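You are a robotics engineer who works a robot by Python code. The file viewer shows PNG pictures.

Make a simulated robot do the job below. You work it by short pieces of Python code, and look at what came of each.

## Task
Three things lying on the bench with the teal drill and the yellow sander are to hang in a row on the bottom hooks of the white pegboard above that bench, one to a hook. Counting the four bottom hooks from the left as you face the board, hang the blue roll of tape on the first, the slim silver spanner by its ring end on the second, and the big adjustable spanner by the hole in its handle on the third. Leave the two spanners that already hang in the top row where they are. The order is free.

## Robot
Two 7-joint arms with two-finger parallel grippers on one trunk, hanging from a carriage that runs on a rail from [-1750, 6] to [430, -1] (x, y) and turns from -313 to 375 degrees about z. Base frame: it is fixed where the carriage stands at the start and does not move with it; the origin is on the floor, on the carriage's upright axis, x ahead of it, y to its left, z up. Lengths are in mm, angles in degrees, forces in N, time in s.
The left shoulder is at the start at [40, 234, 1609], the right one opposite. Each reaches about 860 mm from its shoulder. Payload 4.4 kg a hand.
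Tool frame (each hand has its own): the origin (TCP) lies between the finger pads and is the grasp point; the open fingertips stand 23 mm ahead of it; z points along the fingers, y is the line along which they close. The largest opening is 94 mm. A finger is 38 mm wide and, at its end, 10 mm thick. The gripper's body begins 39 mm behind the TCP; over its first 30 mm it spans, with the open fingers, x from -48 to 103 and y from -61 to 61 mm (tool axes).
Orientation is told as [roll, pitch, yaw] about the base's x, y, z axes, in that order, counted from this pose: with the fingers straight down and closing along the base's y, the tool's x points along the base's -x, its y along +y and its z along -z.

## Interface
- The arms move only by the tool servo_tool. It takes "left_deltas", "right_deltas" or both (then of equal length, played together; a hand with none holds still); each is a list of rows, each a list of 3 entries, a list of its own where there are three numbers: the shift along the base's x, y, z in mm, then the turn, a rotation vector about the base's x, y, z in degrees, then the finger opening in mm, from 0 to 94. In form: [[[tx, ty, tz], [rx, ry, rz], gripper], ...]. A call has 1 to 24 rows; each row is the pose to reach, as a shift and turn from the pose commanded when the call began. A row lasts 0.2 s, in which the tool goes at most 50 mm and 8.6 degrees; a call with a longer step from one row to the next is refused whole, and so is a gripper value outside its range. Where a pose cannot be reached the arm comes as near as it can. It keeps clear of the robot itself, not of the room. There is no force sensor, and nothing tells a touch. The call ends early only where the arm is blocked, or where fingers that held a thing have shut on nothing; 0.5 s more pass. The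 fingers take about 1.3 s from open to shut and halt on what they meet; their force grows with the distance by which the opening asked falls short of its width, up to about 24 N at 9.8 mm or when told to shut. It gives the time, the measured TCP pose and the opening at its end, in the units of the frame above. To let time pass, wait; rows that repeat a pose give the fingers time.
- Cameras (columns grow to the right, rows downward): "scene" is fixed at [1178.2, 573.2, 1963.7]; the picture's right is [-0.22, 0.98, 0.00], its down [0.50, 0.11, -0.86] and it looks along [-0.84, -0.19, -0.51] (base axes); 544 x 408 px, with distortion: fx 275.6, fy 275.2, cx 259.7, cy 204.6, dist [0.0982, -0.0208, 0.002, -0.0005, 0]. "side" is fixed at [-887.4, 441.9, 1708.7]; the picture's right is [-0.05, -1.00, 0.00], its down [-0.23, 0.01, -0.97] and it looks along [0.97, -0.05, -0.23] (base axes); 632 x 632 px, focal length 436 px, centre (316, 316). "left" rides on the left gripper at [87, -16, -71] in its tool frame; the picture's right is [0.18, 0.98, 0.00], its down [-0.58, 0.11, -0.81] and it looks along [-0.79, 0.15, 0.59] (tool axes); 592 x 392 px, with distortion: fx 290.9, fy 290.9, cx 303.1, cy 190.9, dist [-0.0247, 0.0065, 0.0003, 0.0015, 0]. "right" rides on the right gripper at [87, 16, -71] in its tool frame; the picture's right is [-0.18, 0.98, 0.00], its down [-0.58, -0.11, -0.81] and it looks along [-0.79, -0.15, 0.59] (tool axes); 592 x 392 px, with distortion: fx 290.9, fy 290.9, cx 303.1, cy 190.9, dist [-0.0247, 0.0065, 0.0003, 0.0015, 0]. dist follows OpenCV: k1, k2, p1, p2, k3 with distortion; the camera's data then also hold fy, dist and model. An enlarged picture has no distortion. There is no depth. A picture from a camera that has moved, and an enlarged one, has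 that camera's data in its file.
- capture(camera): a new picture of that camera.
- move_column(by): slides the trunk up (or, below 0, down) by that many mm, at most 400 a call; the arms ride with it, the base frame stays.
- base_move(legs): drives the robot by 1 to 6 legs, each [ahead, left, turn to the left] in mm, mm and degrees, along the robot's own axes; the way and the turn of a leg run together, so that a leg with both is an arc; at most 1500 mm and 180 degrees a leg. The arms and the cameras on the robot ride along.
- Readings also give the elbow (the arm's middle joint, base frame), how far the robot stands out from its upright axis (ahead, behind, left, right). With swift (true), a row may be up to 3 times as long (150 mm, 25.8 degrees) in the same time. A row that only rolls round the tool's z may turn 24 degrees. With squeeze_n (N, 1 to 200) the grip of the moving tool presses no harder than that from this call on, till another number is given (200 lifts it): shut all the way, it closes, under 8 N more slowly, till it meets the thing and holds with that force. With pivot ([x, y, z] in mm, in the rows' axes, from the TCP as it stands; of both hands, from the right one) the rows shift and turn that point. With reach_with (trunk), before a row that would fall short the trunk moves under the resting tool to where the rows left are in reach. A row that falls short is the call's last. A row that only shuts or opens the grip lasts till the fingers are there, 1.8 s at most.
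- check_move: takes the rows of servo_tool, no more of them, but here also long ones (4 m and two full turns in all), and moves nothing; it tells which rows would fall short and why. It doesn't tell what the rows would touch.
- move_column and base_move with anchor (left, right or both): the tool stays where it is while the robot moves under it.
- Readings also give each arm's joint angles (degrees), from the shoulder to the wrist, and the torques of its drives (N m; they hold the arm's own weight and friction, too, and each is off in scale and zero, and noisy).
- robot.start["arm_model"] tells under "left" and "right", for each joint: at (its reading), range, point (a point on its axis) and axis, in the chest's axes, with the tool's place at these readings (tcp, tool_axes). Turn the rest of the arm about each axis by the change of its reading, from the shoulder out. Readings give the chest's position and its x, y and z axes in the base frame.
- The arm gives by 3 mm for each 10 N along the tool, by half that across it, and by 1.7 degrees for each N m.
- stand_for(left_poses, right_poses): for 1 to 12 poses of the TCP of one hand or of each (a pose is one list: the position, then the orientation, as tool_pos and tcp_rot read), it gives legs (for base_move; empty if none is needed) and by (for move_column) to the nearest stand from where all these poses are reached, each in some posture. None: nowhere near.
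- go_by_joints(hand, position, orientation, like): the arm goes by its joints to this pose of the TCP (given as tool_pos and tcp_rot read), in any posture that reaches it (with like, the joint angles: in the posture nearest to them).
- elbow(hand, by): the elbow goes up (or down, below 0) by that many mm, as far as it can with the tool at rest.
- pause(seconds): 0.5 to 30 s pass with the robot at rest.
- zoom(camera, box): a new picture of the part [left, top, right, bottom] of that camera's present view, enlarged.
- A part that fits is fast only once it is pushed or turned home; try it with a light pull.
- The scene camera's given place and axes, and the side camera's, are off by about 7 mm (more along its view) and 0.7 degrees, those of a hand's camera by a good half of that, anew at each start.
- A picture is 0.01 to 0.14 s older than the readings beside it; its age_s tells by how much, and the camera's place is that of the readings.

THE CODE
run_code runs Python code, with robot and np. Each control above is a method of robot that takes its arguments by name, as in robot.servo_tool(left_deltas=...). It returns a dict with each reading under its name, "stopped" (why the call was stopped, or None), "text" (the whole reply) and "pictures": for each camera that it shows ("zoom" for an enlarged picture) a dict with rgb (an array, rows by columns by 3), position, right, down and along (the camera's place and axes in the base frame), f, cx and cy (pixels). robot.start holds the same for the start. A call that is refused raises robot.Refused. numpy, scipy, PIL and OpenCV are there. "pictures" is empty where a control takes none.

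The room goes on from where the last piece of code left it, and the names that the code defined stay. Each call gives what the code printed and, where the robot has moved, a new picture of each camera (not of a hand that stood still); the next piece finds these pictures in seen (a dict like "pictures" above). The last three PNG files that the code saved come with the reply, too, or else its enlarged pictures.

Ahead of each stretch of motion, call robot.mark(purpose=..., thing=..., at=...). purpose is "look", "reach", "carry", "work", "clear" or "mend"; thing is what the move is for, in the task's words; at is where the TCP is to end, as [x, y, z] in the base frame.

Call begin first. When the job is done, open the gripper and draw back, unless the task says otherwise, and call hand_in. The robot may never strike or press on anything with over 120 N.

Request:
begin()

```text
The code runs in /workdir/runs/start0.
time_s: 0.0
left_tool_pos: [366.2, 405.0, 1857.4]
left_tcp_rot: [-0.1, 0.0, 0.0]
left_finger_gap: 94.2
left_joint angles: [-3.0, 135.1, 30.7, 87.1, 137.5, -110.4, 20.4]
left_joint torques: [8.17, 11.04, 5.22, -4.56, -0.02, -0.07, -0.07]
left_elbow: [83.1, 488.7, 1882.4]
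right_tool_pos: [378.6, 27.0, 1895.7]
right_tcp_rot: [0.0, 0.0, 0.0]
right_finger_gap: 94.1
right_joint angles: [140.4, 5.8, -85.5, 66.7, 136.1, -114.8, 73.7]
right_joint torques: [12.97, 7.29, 5.88, -4.35, -0.02, -0.03, 0.05]
right_elbow: [277.4, -237.8, 1901.0]
trunk travel left (down, up): [-746.0, 24.0]
robot x, y, heading: [-3.9, 0.3, 0.1]
stands out: [427.0, 94.0, 569.0, 313.0]
chest position: [0.9, 0.2, 1610.1]
chest axes: [[1.0, 0.0, 0.0], [0.0, 1.0, 0.0], [0.0, 0.0, 1.0]]
at 0 s; pictures: scene, right, left, side
```

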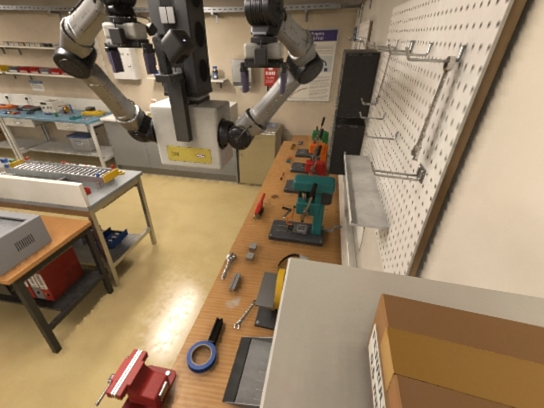

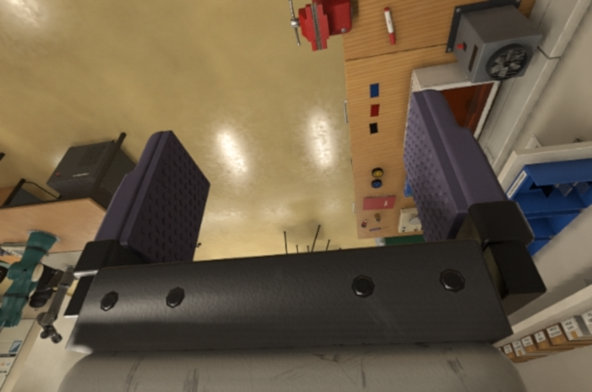

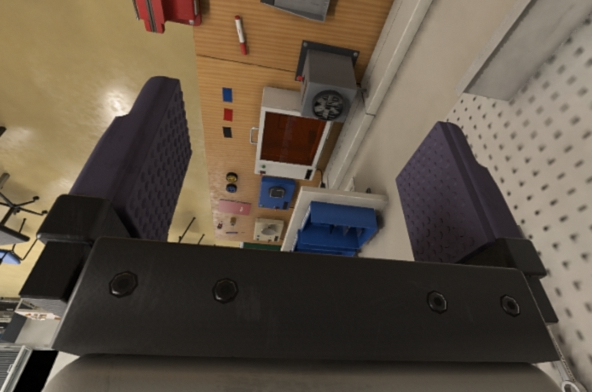

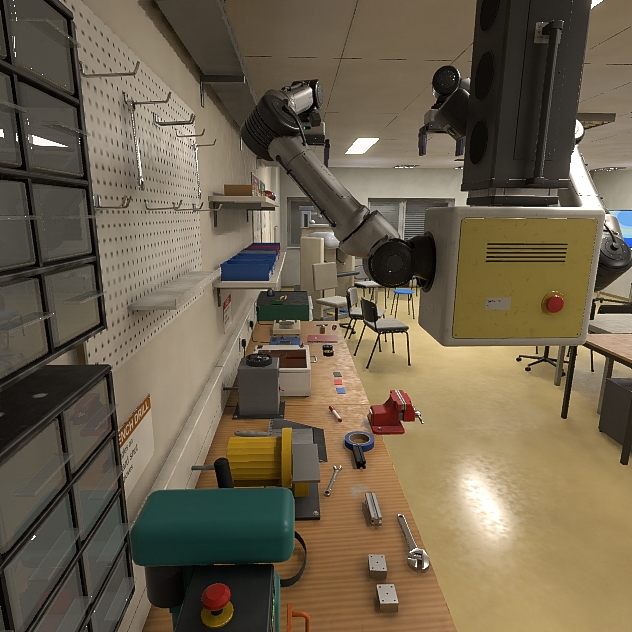

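```python
import json
print(robot.start.keys())
print(robot.start['arm_model'])
for k,v in robot.start['pictures'].items():
    print(k,{a:b for a,b in v.items() if a!='rgb'})
z=robot.zoom(camera='side',box=[60,40,260,240])
print({a:b for a,b in z['pictures']['zoom'].items() if a!='rgb'}, z['pictures']['zoom']['rgb'].shape)
z=robot.zoom(camera='side',box=[290,410,470,590])
z=robot.zoom(camera='scene',box=[340,20,500,200])
```

```text
dict_keys(['stopped', 'text', 'time_s', 'left_tool_pos', 'left_tcp_rot', 'left_finger_gap', 'left_joint angles', 'left_joint torques', 'left_elbow', 'right_tool_pos', 'right_tcp_rot', 'right_finger_gap', 'right_joint angles', 'right_joint torques', 'right_elbow', 'trunk travel left (down, up)', 'robot x, y, heading', 'stands out', 'chest position', 'chest axes', 'pictures', 'arm_model'])
{'left': {'at': [-3.04, 135.08, 30.68, 87.12, 137.46, -110.41, 20.36], 'range': [[-66.0, 170.0], [-23.0, 147.0], [-147.0, 147.0], [2.0, 144.0], [-164.0, 164.0], [-115.0, 115.0], [-172.0, 172.0]], 'point': [[40.0, 161.4, 0.0], [40.0, 234.3, 0.0], [44.2, 313.7, 79.5], [81.5, 487.5, 274.6], [172.9, 476.3, 332.6], [367.4, 404.2, 409.9], [367.4, 404.2, 354.9]], 'axis': [[0.0, -1.0, 0.0], [0.9986, 0.0, -0.0531], [-0.0376, -0.7062, -0.707], [0.4773, 0.6089, -0.6336], [-0.8787, 0.3253, -0.3493], [-0.3472, -0.9378, 0.0], [-0.0006, 0.0002, 1.0]], 'slides': [False, False, False, False, False, False, False], 'tcp': [367.4, 404.2, 247.9], 'tool_axes': [[-1.0, -0.0007, -0.0006], [-0.0007, 1.0, -0.0002], [0.0006, -0.0002, -1.0]]}, 'right': {'at': [140.4, 5.83, -85.54, 66.7, 136.08, -114.84, 73.69], 'range': [[-66.0, 170.0], [-23.0, 147.0], [-147.0, 147.0], [2.0, 144.0], [-164.0, 164.0], [-115.0, 115.0], [-172.0, 172.0]], 'point': [[40.0, -161.4, 0.0], [40.0, -234.4, 0.0],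 [111.2, -245.8, 86.1], [277.6, -241.4, 291.1], [322.3, -165.9, 355.3], [378.8, 26.9, 448.3], [378.8, 26.9, 393.3]], 'axis': [[0.0, -1.0, 0.0], [0.7705, 0.0, -0.6374], [0.6341, -0.1016, 0.7665], [-0.7732, -0.0774, 0.6294], [0.255, 0.8708, 0.4204], [0.9597, -0.2811, -0.0001], [0.0, 0.0002, -1.0]], 'slides': [False, False, False, False, False, False, False], 'tcp': [378.8, 26.9, 286.3], 'tool_axes': [[-1.0, 0.0002, 0.0], [0.0002, 1.0, 0.0002], [0.0, 0.0002, -1.0]]}}
scene {'position': array([1178.2,  573.2, 1963.7]), 'right': array([-0.2171,  0.9762,  0.    ]), 'down': array([ 0.4999,  0.1112, -0.8589]), 'along': array([-0.8384, -0.1864, -0.5122]), 'f': 275.6, 'cx': 259.7, 'cy': 204.6, 'fy': 275.2, 'dist': array([ 0.0982, -0.0208,  0.002 , -0.0005,  0.    ]), 'model': 'radial', 'age_s': 0.016}
right {'position': array([ 292.3,   43.3, 1967.4]), 'right': array([0.1847, 0.9828, 0.    ]), 'down': array([ 0.5806, -0.1092,  0.8069]), 'along': array([ 0.793 , -0.149 , -0.5907]), 'f': 290.9, 'cx': 303.1, 'cy': 190.9, 'fy': 290.9, 'dist': array([-0.0247,  0.0065,  0.0003,  0.0015,  0.    ]), 'model': 'radial', 'age_s': 0.017}
left {'position': array([ 280.1,  388.5, 1929.1]), 'right': array([-1.844e-01,  9.829e-01, -4.000e-04]), 'down': array([0.5812, 0.1094, 0.8063]), 'along': array([ 0.7926,  0.1485, -0.5914]), 'f': 290.9, 'cx': 303.1, 'cy': 190.9, 'fy': 290.9, 'dist': array([-0.0247,  0.0065,  0.0003,  0.0015,  0.    ]), 'model': 'radial', 'age_s': 0.047}
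side {'position': array([-887.4,  441.9, 1708.7]), 'right': array([-0.0516, -0.9987,  0.    ]), 'down': array([-0.2308,  0.0119, -0.9729]), 'along': array([ 0.9716, -0.0502, -0.2311]), 'f': 435.8, 'cx': 316.0, 'cy': 316.0, 'age_s': 0.041}
{'position': array([-887.4,  441.9, 1708.7]), 'right': array([-0.0516, -0.9987,  0.    ]), 'down': array([-0.2308,  0.0119, -0.9729]), 'along': array([ 0.9716, -0.0502, -0.2311]), 'f': 1377.1, 'cx': 809.0, 'cy': 872.2, 'age_s': 0.041} (632, 632, 3)
at 0 s; pictures: 002_zoom.png, 003_zoom.png, 004_zoom.png
```

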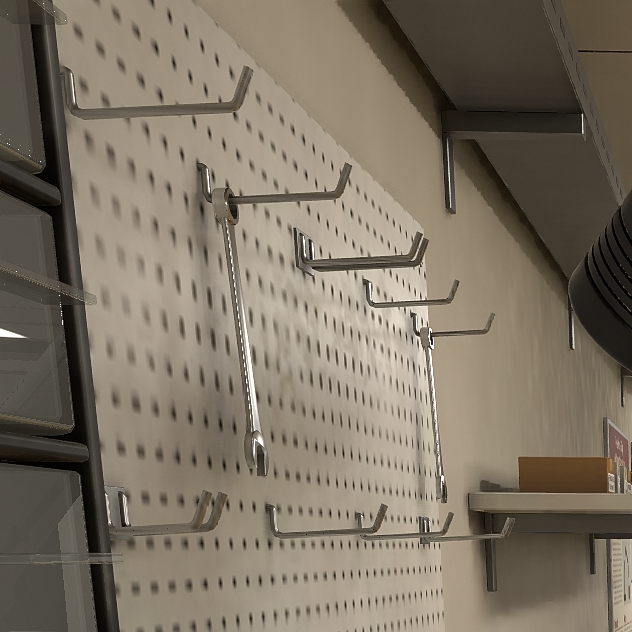

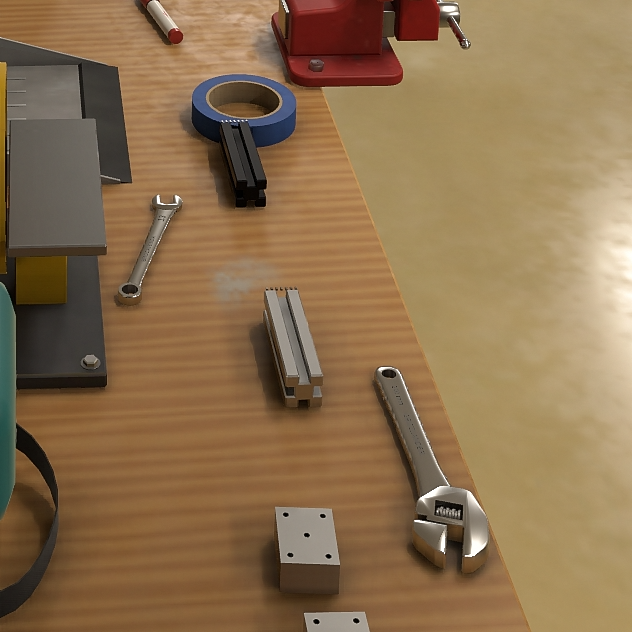

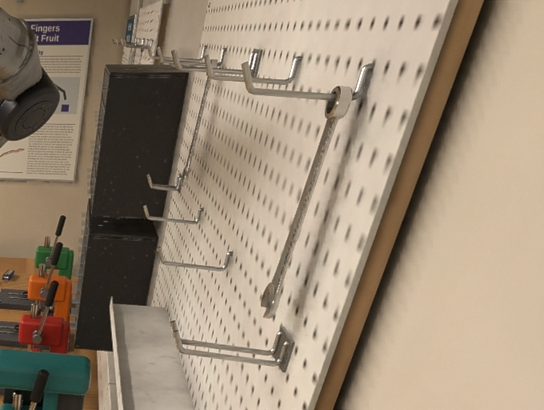

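```python
import cv2
from PIL import Image
from scipy.spatial.transform import Rotation as Rot
np.set_printoptions(precision=2,suppress=True,linewidth=150)
Z={}
def zm(name,cam,box):
    p=robot.zoom(camera=cam,box=box)['pictures']['zoom']; Z[name]=p
    return p
def ray(p,u,v):
    fy=p.get('fy',p['f'])
    if 'dist' in p and p['dist'] is not None and np.any(p['dist']):
        K=np.array([[p['f'],0,p['cx']],[0,fy,p['cy']],[0,0,1]])
        x,y=cv2.undistortPoints(np.array([[[u,v]]],float),K,np.array(p['dist'],float))[0,0]
    else:
        x=(u-p['cx'])/p['f']; y=(v-p['cy'])/fy
    d=x*np.array(p['right'])+y*np.array(p['down'])+np.array(p['along'])
    return np.array(p['position'],float),d/np.linalg.norm(d)
def proj(p,X):
    X=np.array(X,float)-p['position']
    c=np.array([X@p['right'],X@p['down'],X@p['along']])
    fy=p.get('fy',p['f'])
    if 'dist' in p and p['dist'] is not None and np.any(p['dist']):
        K=np.array([[p['f'],0,p['cx']],[0,fy,p['cy']],[0,0,1]])
        return cv2.projectPoints(c[None],np.zeros(3),np.zeros(3),K,np.array(p['dist'],float))[0][0,0]
    return np.array([p['f']*c[0]/c[2]+p['cx'],fy*c[1]/c[2]+p['cy']])
def tri(*obs):
    A=np.zeros((3,3));b=np.zeros(3);rs=[]
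    for p,u,v in obs:
        o,d=ray(p,u,v);M=np.eye(3)-np.outer(d,d);A+=M;b+=M@o;rs.append((o,d))
    X=np.linalg.solve(A,b)
    return X,[round(float(np.linalg.norm(np.cross(X-o,d))),1) for o,d in rs]
def onplane(p,u,v,val,ax=2):
    o,d=ray(p,u,v);return o+d*(val-o[ax])/d[ax]
zm('s_h1','side',[85,170,155,240]);zm('s_h2','side',[140,160,230,250]);zm('c_h','scene',[350,90,430,150])
```

```text
at 0 s; pictures: 005_zoom.png, 006_zoom.png, 007_zoom.png
```

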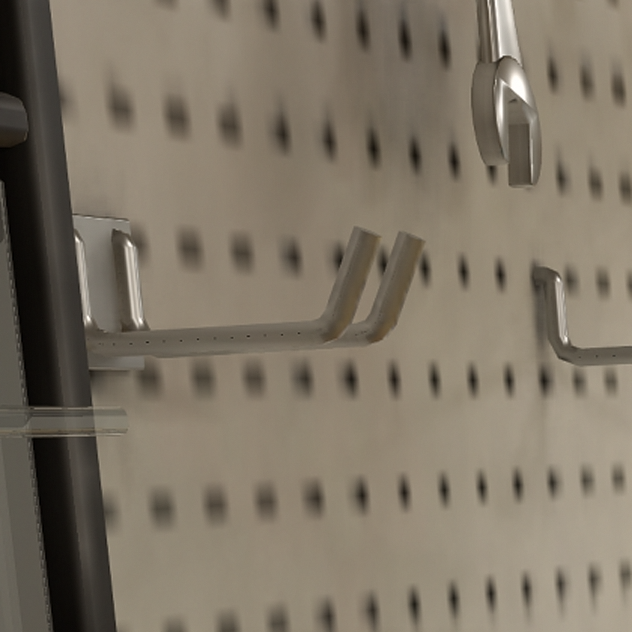

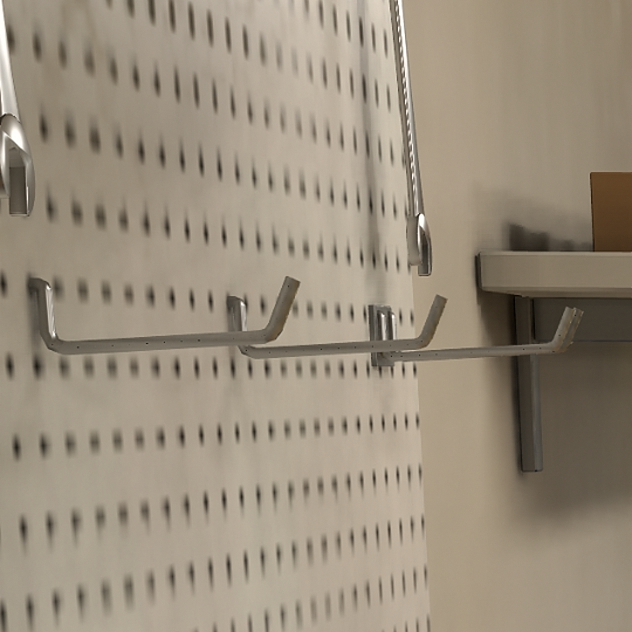

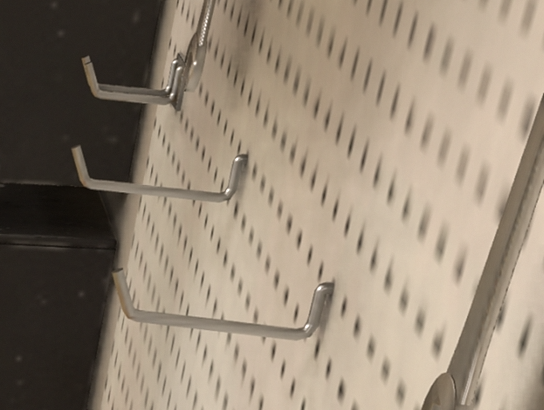

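```python
s1,s2,c=Z['s_h1'],Z['s_h2'],Z['c_h']
print('h1 tip a',tri((s1,367,231),(c,85,58)),'tip b',tri((s1,412,236),(c,88,64)))
print('h1 bend b',tri((s1,378,334),(c,97,95)),'root b',tri((s1,132,342),(c,171,101)),'top b',tri((s1,120,234),(c,179,62)))
print('h2 tip',tri((s2,293,279),(c,76,148)),'bend',tri((s2,270,338),(c,86,185)),'root',tri((s2,53,347),(c,229,197)),'top',tri((s2,35,283),(c,244,157)))
print('h3 tip',tri((s2,442,297),(c,117,271)),'bend',tri((s2,422,344),(c,132,315)),'root',tri((s2,244,352),(c,308,334)),'top',tri((s2,231,299),(c,329,286)))
zm('s_tape','side',[335,420,385,470]);zm('c_tape','scene',[170,312,250,382]);zm('c_sp','scene',[212,245,272,335])
```

```text
h1 tip a (array([-124.94,  718.7 , 1738.76]), [3.0, 3.0]) tip b (array([-103.08,  718.5 , 1738.87]), [3.2, 3.2])
h1 bend b (array([-103.22,  726.74, 1721.  ]), [3.4, 3.4]) root b (array([-106.21,  770.92, 1719.14]), [3.0, 3.0]) top b (array([-106.57,  770.98, 1740.23]), [4.4, 4.4])
h2 tip (array([ 136.22,  691.84, 1739.71]), [3.6, 3.6]) bend (array([ 133.96,  699.99, 1721.31]), [3.6, 3.6]) root (array([ 137.16,  769.2 , 1719.12]), [4.1, 4.1]) top (array([ 136.44,  772.53, 1738.82]), [3.9, 3.9])
h3 tip (array([ 359.12,  689.81, 1739.14]), [4.1, 4.1]) bend (array([ 358.9 ,  698.79, 1721.37]), [4.3, 4.3]) root (array([ 361.21,  767.64, 1718.57]), [4.2, 4.2]) top (array([ 362.05,  771.06, 1738.64]), [4.0, 4.0])
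at 0 s; pictures: 008_zoom.png, 009_zoom.png, 010_zoom.png
```

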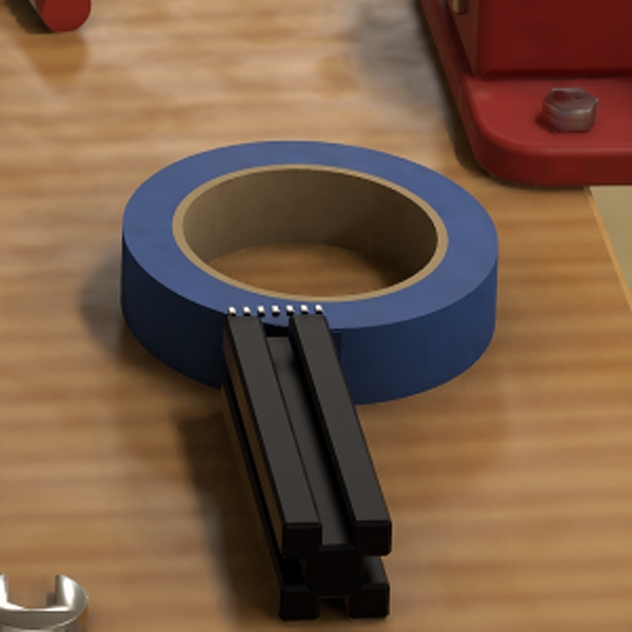

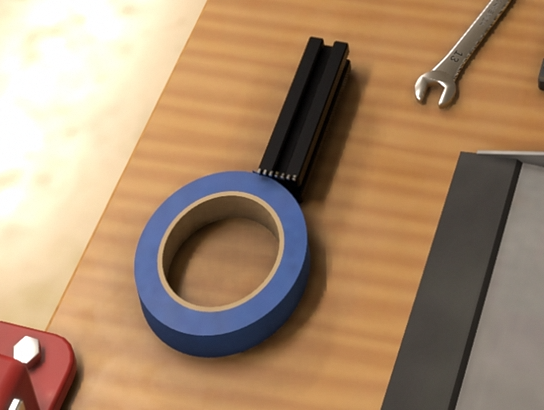

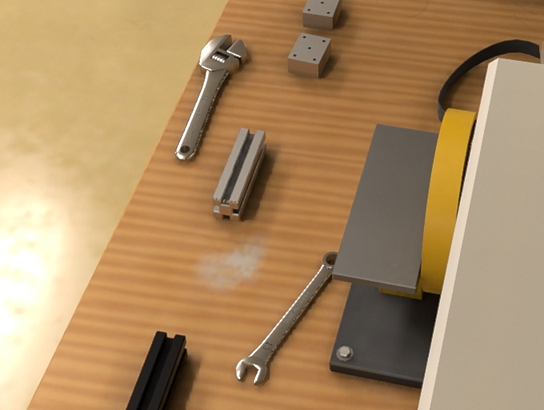

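```python
zm('s_slim','side',[310,457,356,503]);zm('s_adj','side',[380,508,450,578]);zm('c_adj','scene',[207,248,251,282])
```

```text
at 0 s; pictures: 011_zoom.png, 012_zoom.png, 013_zoom.png
```

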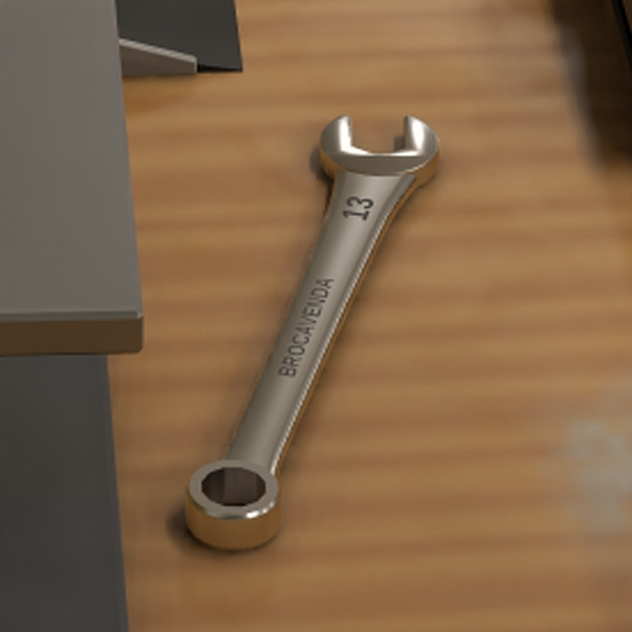

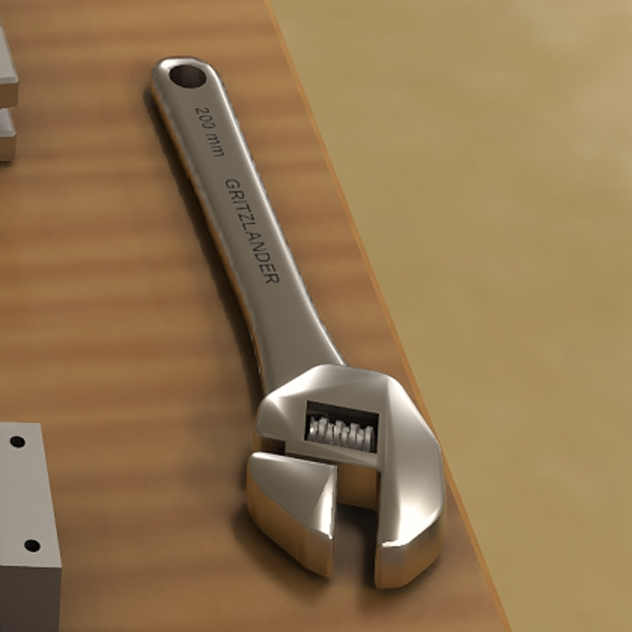

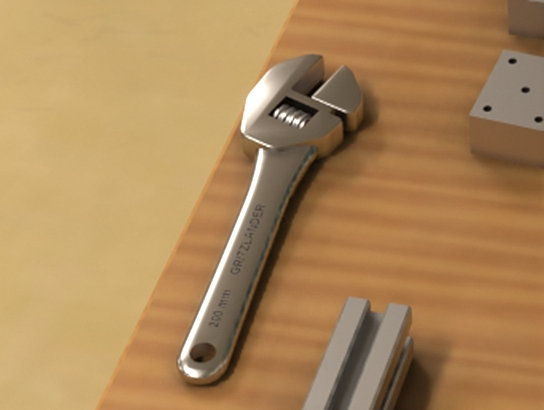

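```python
zm('c_slim','scene',[222,298,268,333]);zm('s_shelf','side',[90,190,250,350]);zm('c_shelf','scene',[310,140,450,245])
```

```text
at 0 s; pictures: 014_zoom.png, 015_zoom.png, 016_zoom.png
```

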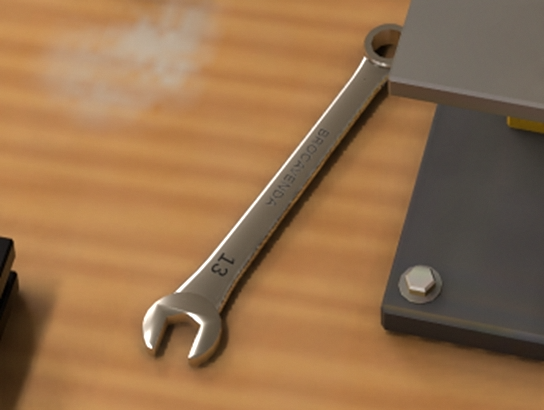

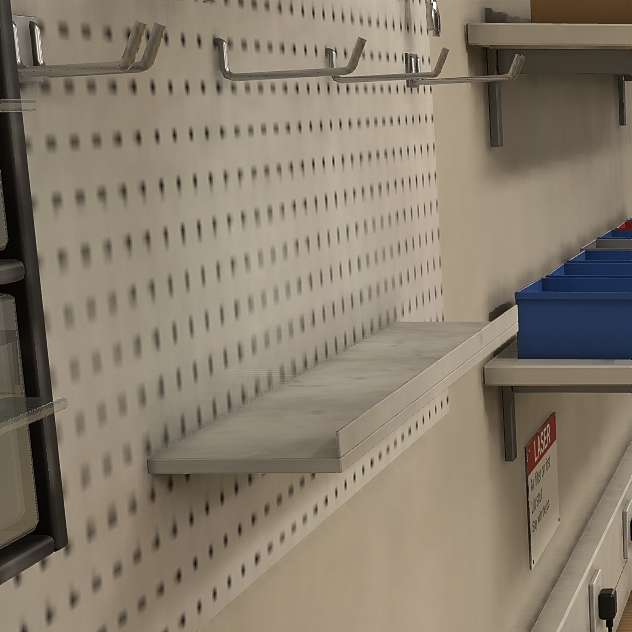

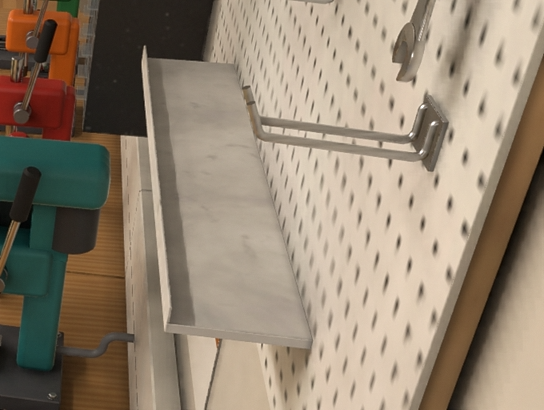

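```python
ss,sa,ca,cs=Z['s_slim'],Z['s_adj'],Z['c_adj'],Z['c_slim']
print('adj hole',tri((sa,187,76),(ca,202,353)))
print('adj worm',tri((sa,341,432),(ca,291,115)))
print('adj fixed tip',tri((sa,382,546),(ca,322,56)))
print('slim ring',tri((ss,233,486),(cs,387,42)))
print('slim jaw root',tri((ss,379,152),(cs,180,312)))
print('slim 13',tri((ss,357,208),(cs,222,266)))
st,ct=Z['s_tape'],Z['c_tape']
print('tape c',tri((st,310,232),(ct,221,251)))
print('profile end near tape',tri((st,275,312),(ct,276,175)),'other',tri((st,336,522),(ct,329,40)))
sh,ch=Z['s_shelf'],Z['c_shelf']
print('shelf front -x',tri((sh,338,431),(ch,145,46)),'+x',tri((sh,517,306),(ch,169,305)),'back -x',tri((sh,148,460),(ch,238,64)),'back+x',tri((sh,396,322),(ch,311,339)))
print('h4 tips',tri((s2,570,309),(ch,246,87)),tri((s2,580,311),(ch,249,101)))
S0=robot.start['pictures']
zm('s_bench','side',[120,380,400,632]);zm('c_bench','scene',[190,160,360,345])
```

```text
adj hole (array([169.99, 147.85, 869.49]), [1.3, 1.3])
adj worm (array([ 17.98, 141.47, 874.77]), [0.7, 0.7])
adj fixed tip (array([-24.28, 143.25, 876.95]), [1.5, 1.5])
slim ring (array([286.11, 349.06, 872.18]), [1.5, 1.5])
slim jaw root (array([421.89, 301.87, 867.72]), [0.8, 0.8])
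slim 13 (array([398.76, 310.62, 867.29]), [1.9, 1.9])
tape c (array([585.46, 204.22, 884.35]), [1.9, 1.9])
profile end near tape (array([530.51, 222.3 , 890.26]), [1.5, 1.5]) other (array([421.52, 221.59, 890.56]), [1.6, 1.6])
shelf front -x (array([ -23.39,  679.66, 1542.85]), [3.3, 3.3]) +x (array([ 505.79,  675.44, 1540.62]), [3.9, 3.9]) back -x (array([ -17.76,  778.42, 1529.87]), [5.7, 5.7]) back+x (array([ 509.49,  772.29, 1528.33]), [3.5, 3.5])
h4 tips (array([ 595.45,  678.57, 1738.65]), [4.4, 4.4]) (array([ 615.31,  677.46, 1738.36]), [4.8, 4.8])
at 0 s; pictures: 017_zoom.png, 018_zoom.png
```

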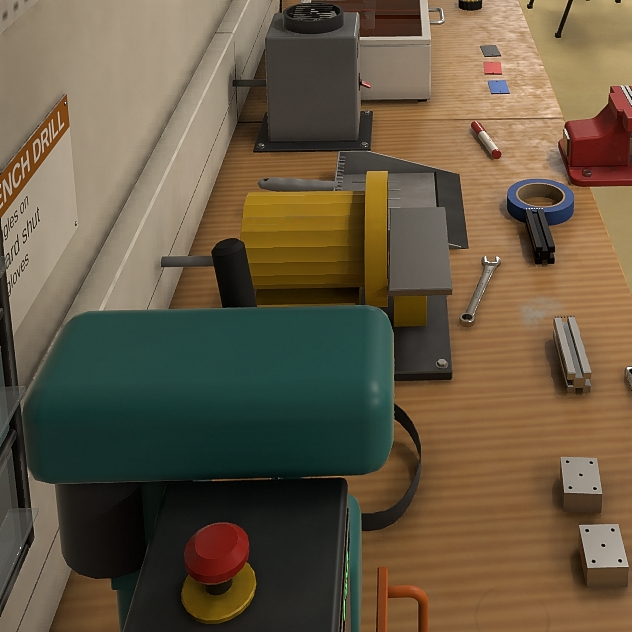

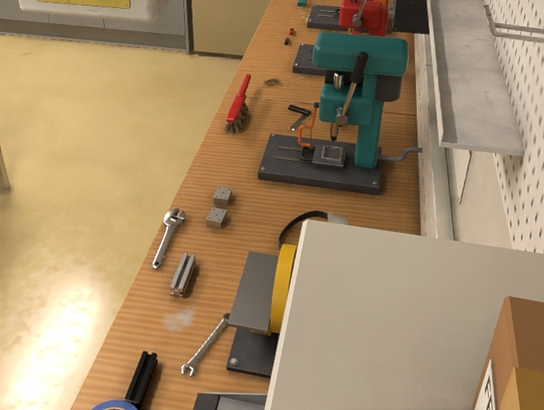

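```python
def P(p,u,v,z): return onplane(p,u,v,z)
print('side adj: hole',P(sa,187,76,869.5),'end',P(sa,181,57,869.5),'tip',P(sa,383,546,876),'tip bottom',P(sa,380,588,861))
print(' hole L/R',P(sa,169,76,869.5),P(sa,206,76,869.5),'T/B',P(sa,186,64,869.5),P(sa,189,88,869.5))
print('scene adj: hole',P(ca,202,353,869.5),'end',P(ca,194,377,869.5),'tip',P(ca,322,55,876))
print(' hole L/R',P(ca,190,353,869.5),P(ca,215,353,869.5))
print('slim ring L/R',P(ss,201,486,872),P(ss,266,486,872),'outer',P(ss,186,490,872),P(ss,280,490,872))
print('tape',P(st,122,230,885),P(st,498,240,885),'inner',P(st,182,230,885),P(st,438,236,885))
zm('c_fl','scene',[220,20,310,100]);zm('s_fr','side',[400,60,510,170]);zm('c_fr','scene',[85,10,175,85])
```

```text
side adj: hole [170.56 146.49 869.5 ] end [179.42 146.25 869.5 ] tip [-22.72 141.   876.  ] tip bottom [-21.05 140.47 861.  ]
 hole L/R [170.85 152.14 869.5 ] [170.25 140.52 869.5 ] T/B [176.1  145.46 869.5 ] [165.06 147.19 869.5 ]
scene adj: hole [170.4  149.23 869.5 ] end [184.78 150.48 869.5 ] tip [-25.47 144.3  876.  ]
 hole L/R [171.56 144.04 869.5 ] [169.15 154.86 869.5 ]
slim ring L/R [287.15 354.64 872.  ] [286.4  340.12 872.  ] outer [285.9  358.09 872.  ] [284.82 337.11 872.  ]
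tape [589.44 257.95 885.  ] [577.87 147.59 885.  ] inner [588.53 240.17 885.  ] [581.11 164.9  885.  ]
at 0 s; pictures: 019_zoom.png, 020_zoom.png, 021_zoom.png
```

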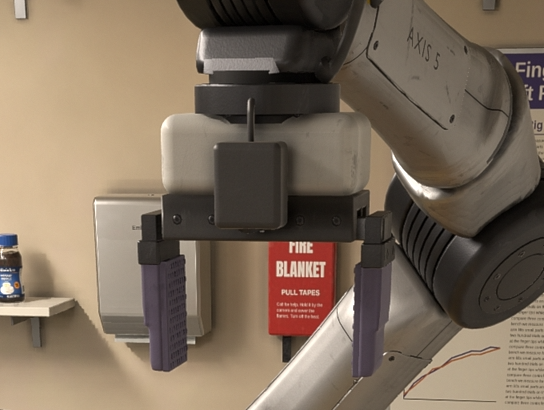

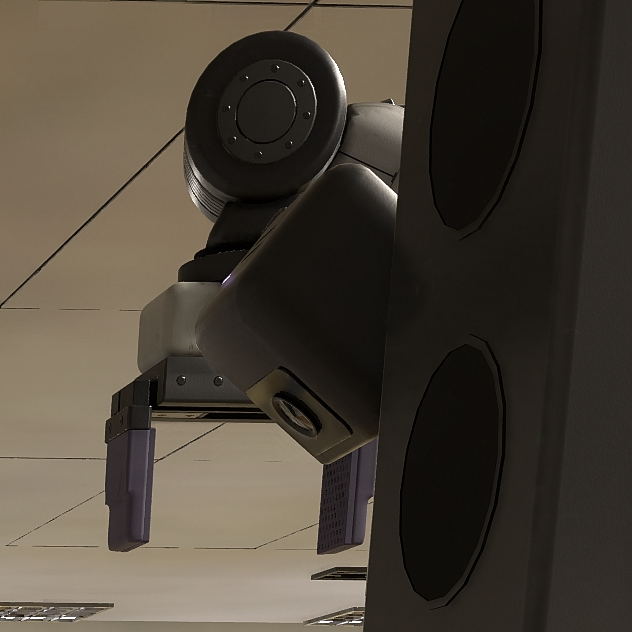

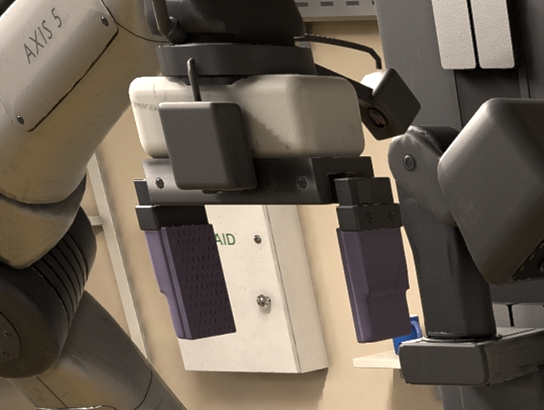

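```python
zm('s_sh1','side',[120,270,190,340]);zm('s_sh2','side',[175,250,230,305]);zm('c_sh2','scene',[340,200,400,245])
```

```text
at 0 s; pictures: 022_zoom.png, 023_zoom.png, 024_zoom.png
```

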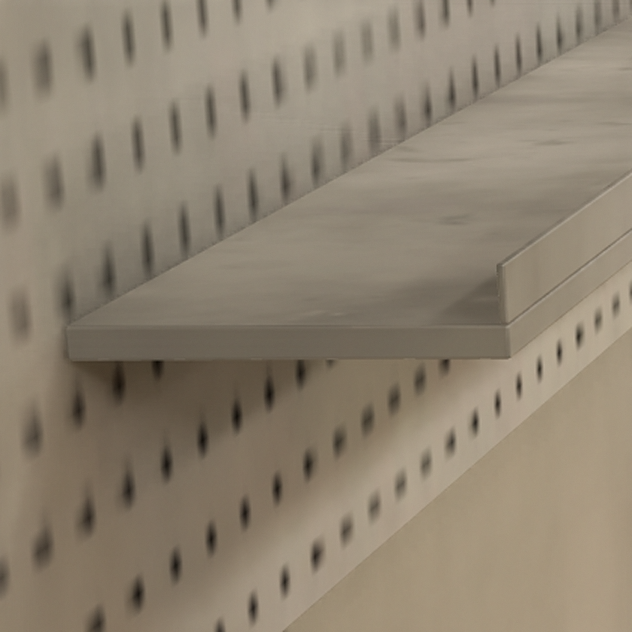

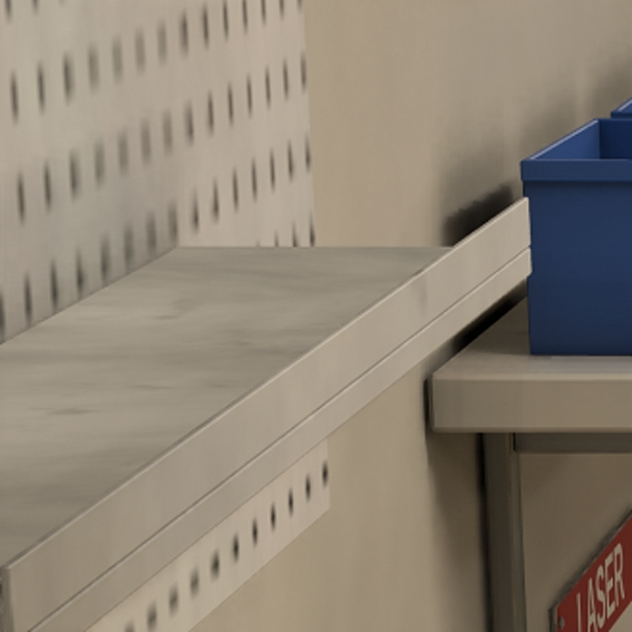

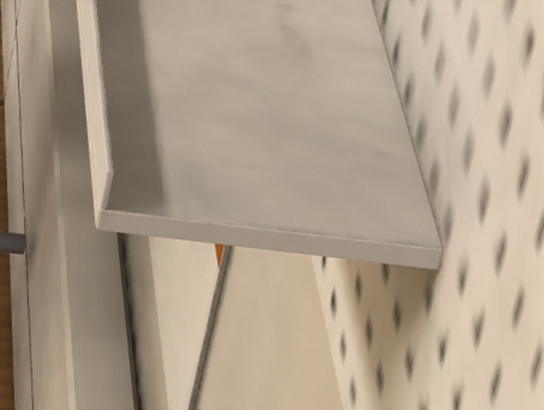

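```python
a,b,cc=Z['s_sh1'],Z['s_sh2'],Z['c_sh2']
print('back +x',tri((b,178,247),(cc,442,249)),'lip top +x',tri((b,526,198),(cc,109,172)),'lip base',tri((b,529,246),(cc,102,209)),'bottom',tri((b,531,274),(cc,97,229)))
for n,uv in dict(back=(68,325),liptop=(502,264),lipbase=(508,324),bot=(510,358)).items(): print(n,onplane(a,*uv,-22,0))
# wire diameter
print(np.linalg.norm(onplane(s2,286,276,136,0)-onplane(s2,300,282,136,0)), np.linalg.norm(onplane(s1,399,231,-103,0)-onplane(s1,426,239,-103,0)))
print('top row',tri((Z['s_h2'],425,275),(Z['c_shelf'],405,80)))
zm('s_h3','side',[168,190,210,232]);zm('s_top','side',[110,80,230,200]);zm('c_top','scene',[365,20,475,102])
```

```text
back +x (array([ 511.2 ,  772.34, 1528.45]), [4.0, 4.0]) lip top +x (array([ 508.79,  676.07, 1540.94]), [3.7, 3.7]) lip base (array([ 508.91,  676.07, 1527.61]), [3.8, 3.8]) bottom (array([ 508.36,  675.85, 1519.87]), [3.8, 3.8])
back [ -22.    772.26 1527.89]
liptop [ -22.    677.19 1540.6 ]
lipbase [ -22.    676.88 1527.06]
bot [ -22.    677.   1519.35]
4.651941252047072 5.064069111511166
top row (array([ 617.83,  748.55, 1755.92]), [5.3, 5.3])
at 0 s; pictures: 025_zoom.png, 026_zoom.png, 027_zoom.png
```

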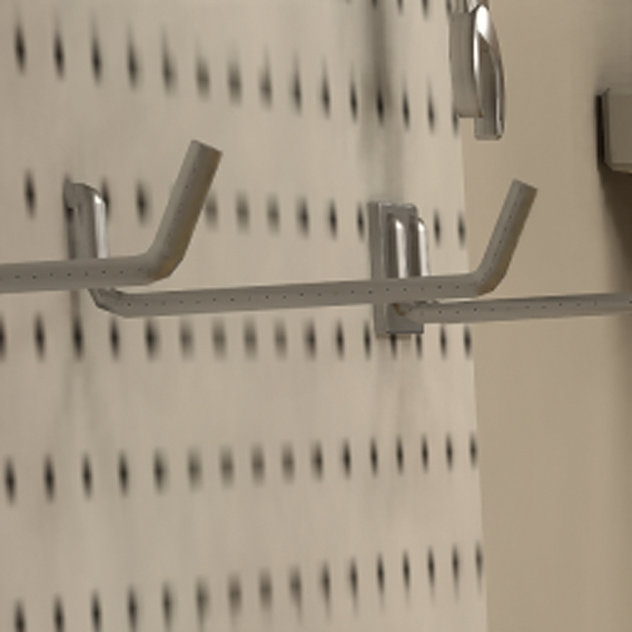

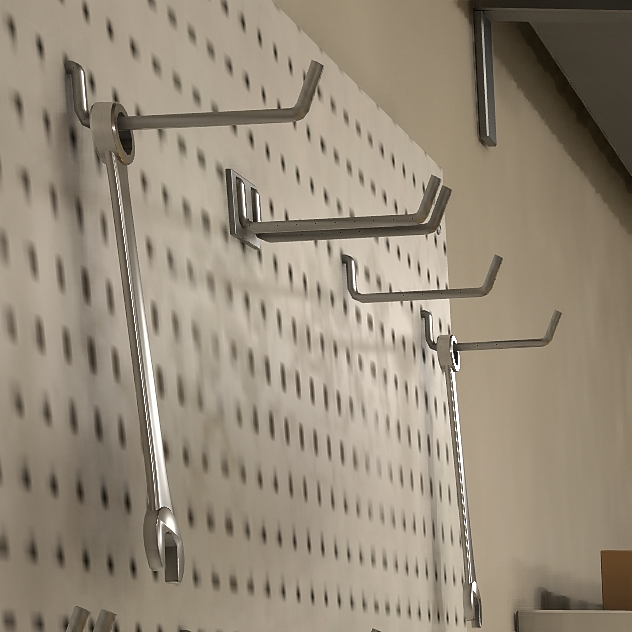

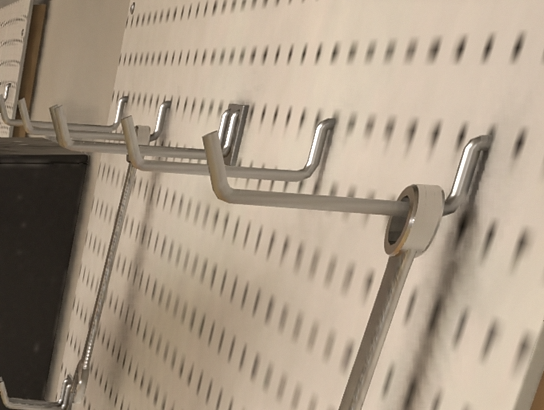

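```python
h=Z['s_h3']
for uv in [(30,191),(40,340),(49,479),(59,613)]: print(onplane(h,*uv,772.3,1))
for uv in [(10,480),(49,479),(87,476),(124,474),(159,472),(192,469),(225,467),(256,465),(286,462),(316,461),(345,459),(374,456)]: print(onplane(h,*uv,772.3,1))
# finger corners
def draw(p,pts,name,col=(0,255,0),scale=1):
    im=np.ascontiguousarray(p['rgb']).copy()
    if scale!=1: im=cv2.resize(im,None,fx=scale,fy=scale,interpolation=cv2.INTER_CUBIC)
    for X in pts:
        u,v=(proj(p,X)+.5)*scale-.5
        if abs(u)<5000 and abs(v)<5000: cv2.drawMarker(im,(int(round(u)),int(round(v))),col,cv2.MARKER_CROSS,9,1)
    Image.fromarray(im).save(name)
R0=np.diag([-1.,1,-1])
def Rof(rpy): return Rot.from_euler('xyz',rpy,degrees=True).as_matrix()@R0
def rpyof(R): return Rot.from_matrix(R@R0.T).as_euler('xyz',degrees=True)
st0=robot.start
def corners(r,hand):
    R=Rof(r[hand+'_tcp_rot']);t=np.array(r[hand+'_tool_pos']);g=r[hand+'_finger_gap']/2
    return [t+R@np.array([x,y,23]) for x in(-19,19) for y in(-g,g)]
draw(Z['c_fl'],corners(st0,'left'),'a.png',scale=2);draw(Z['s_fr'],corners(st0,'right'),'b.png',scale=2);draw(Z['c_fr'],corners(st0,'right'),'c.png',scale=2)
```

```text
[ 344.55  772.3  1734.38]
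[ 343.78  772.3  1708.41]
[ 342.84  772.3  1683.98]
[ 342.8   772.3  1660.21]
[ 317.5   772.3  1684.33]
[ 342.84  772.3  1683.98]
[ 368.7  772.3 1684. ]
[ 394.9   772.3  1683.84]
[ 420.73  772.3  1683.71]
[ 446.13  772.3  1683.79]
[ 472.48  772.3  1683.69]
[ 498.23  772.3  1683.6 ]
[ 524.15  772.3  1683.74]
[ 550.96  772.3  1683.46]
[ 577.92  772.3  1683.41]
[ 605.99  772.3  1683.56]
at 0 s; pictures: a.png, b.png, c.png
```

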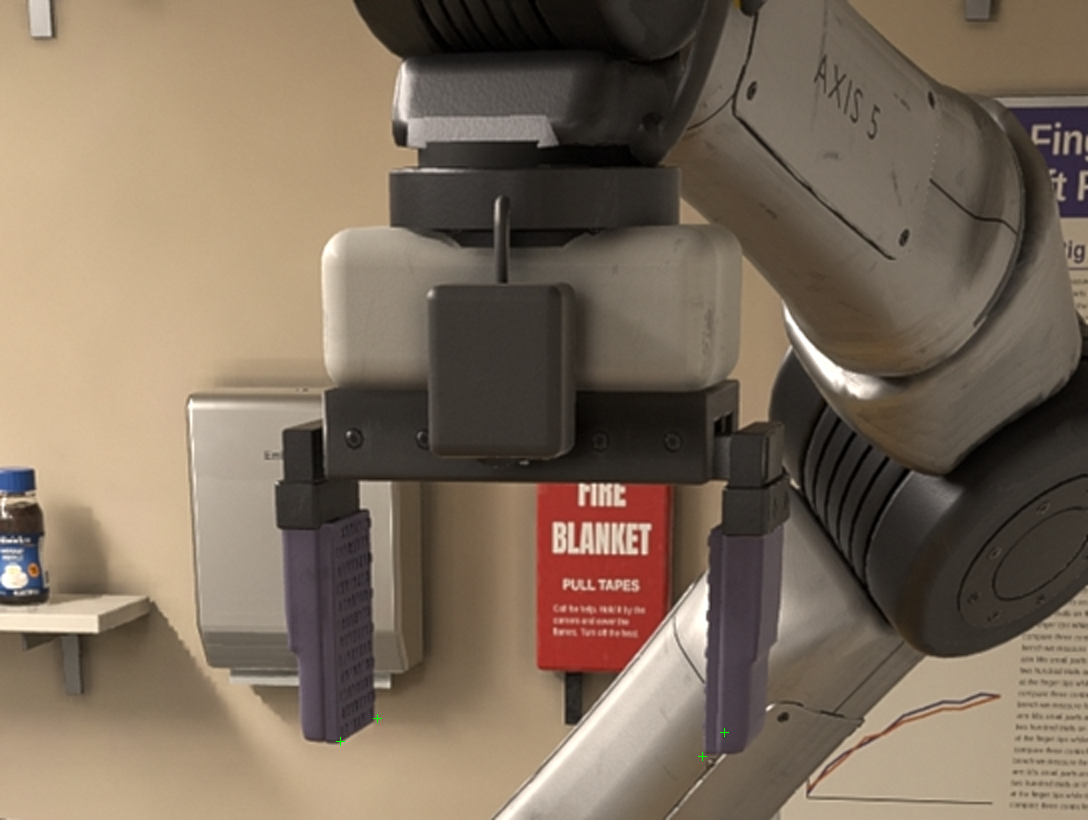

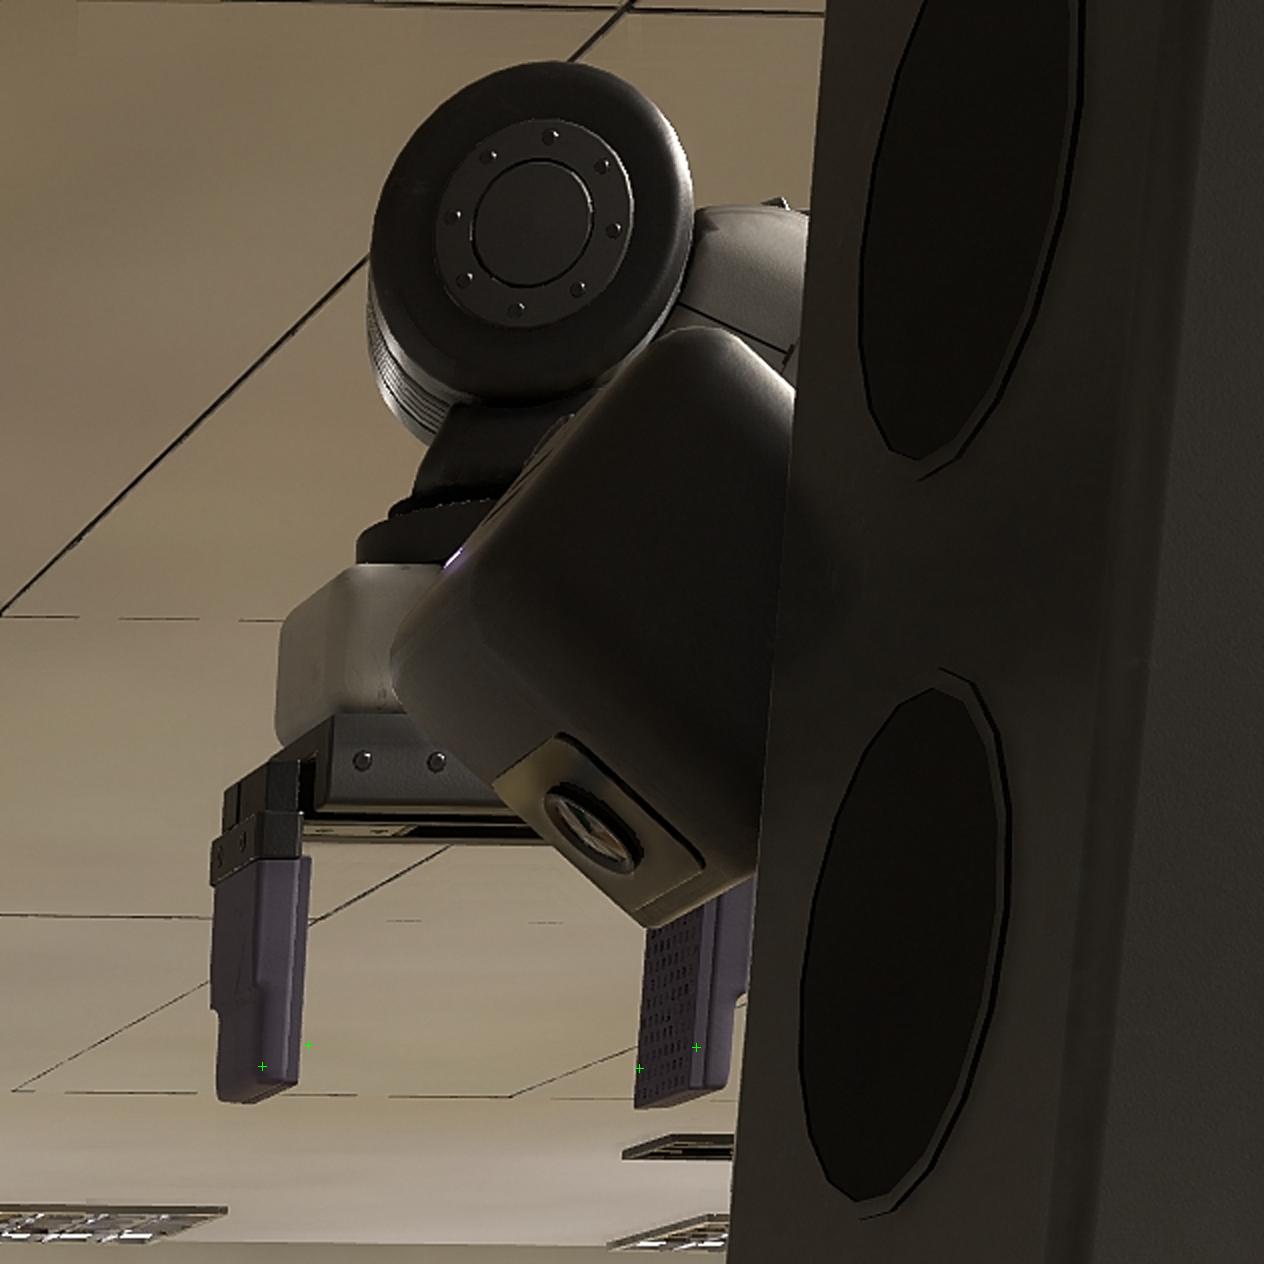

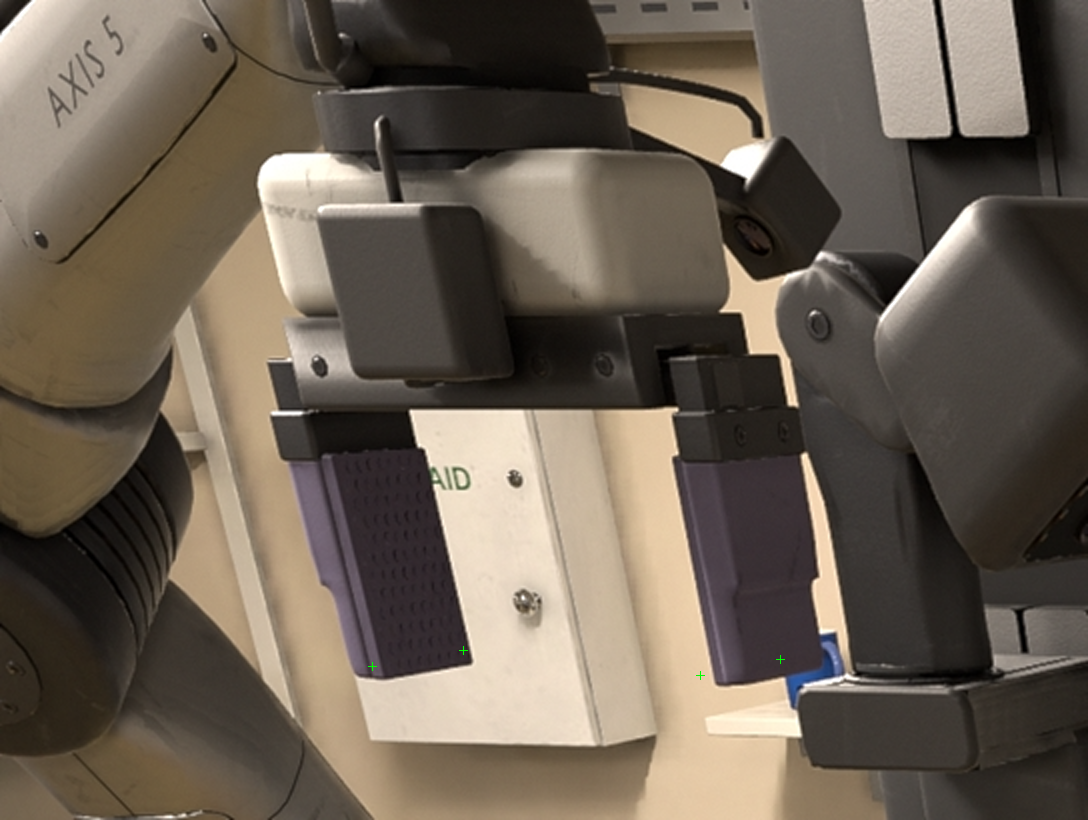

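```python
zm('s_up','side',[150,0,350,200]);zm('c_up','scene',[300,0,420,90]);zm('c_dr','scene',[290,30,450,190])
```

```text
at 0 s; pictures: 028_zoom.png, 029_zoom.png, 030_zoom.png
```

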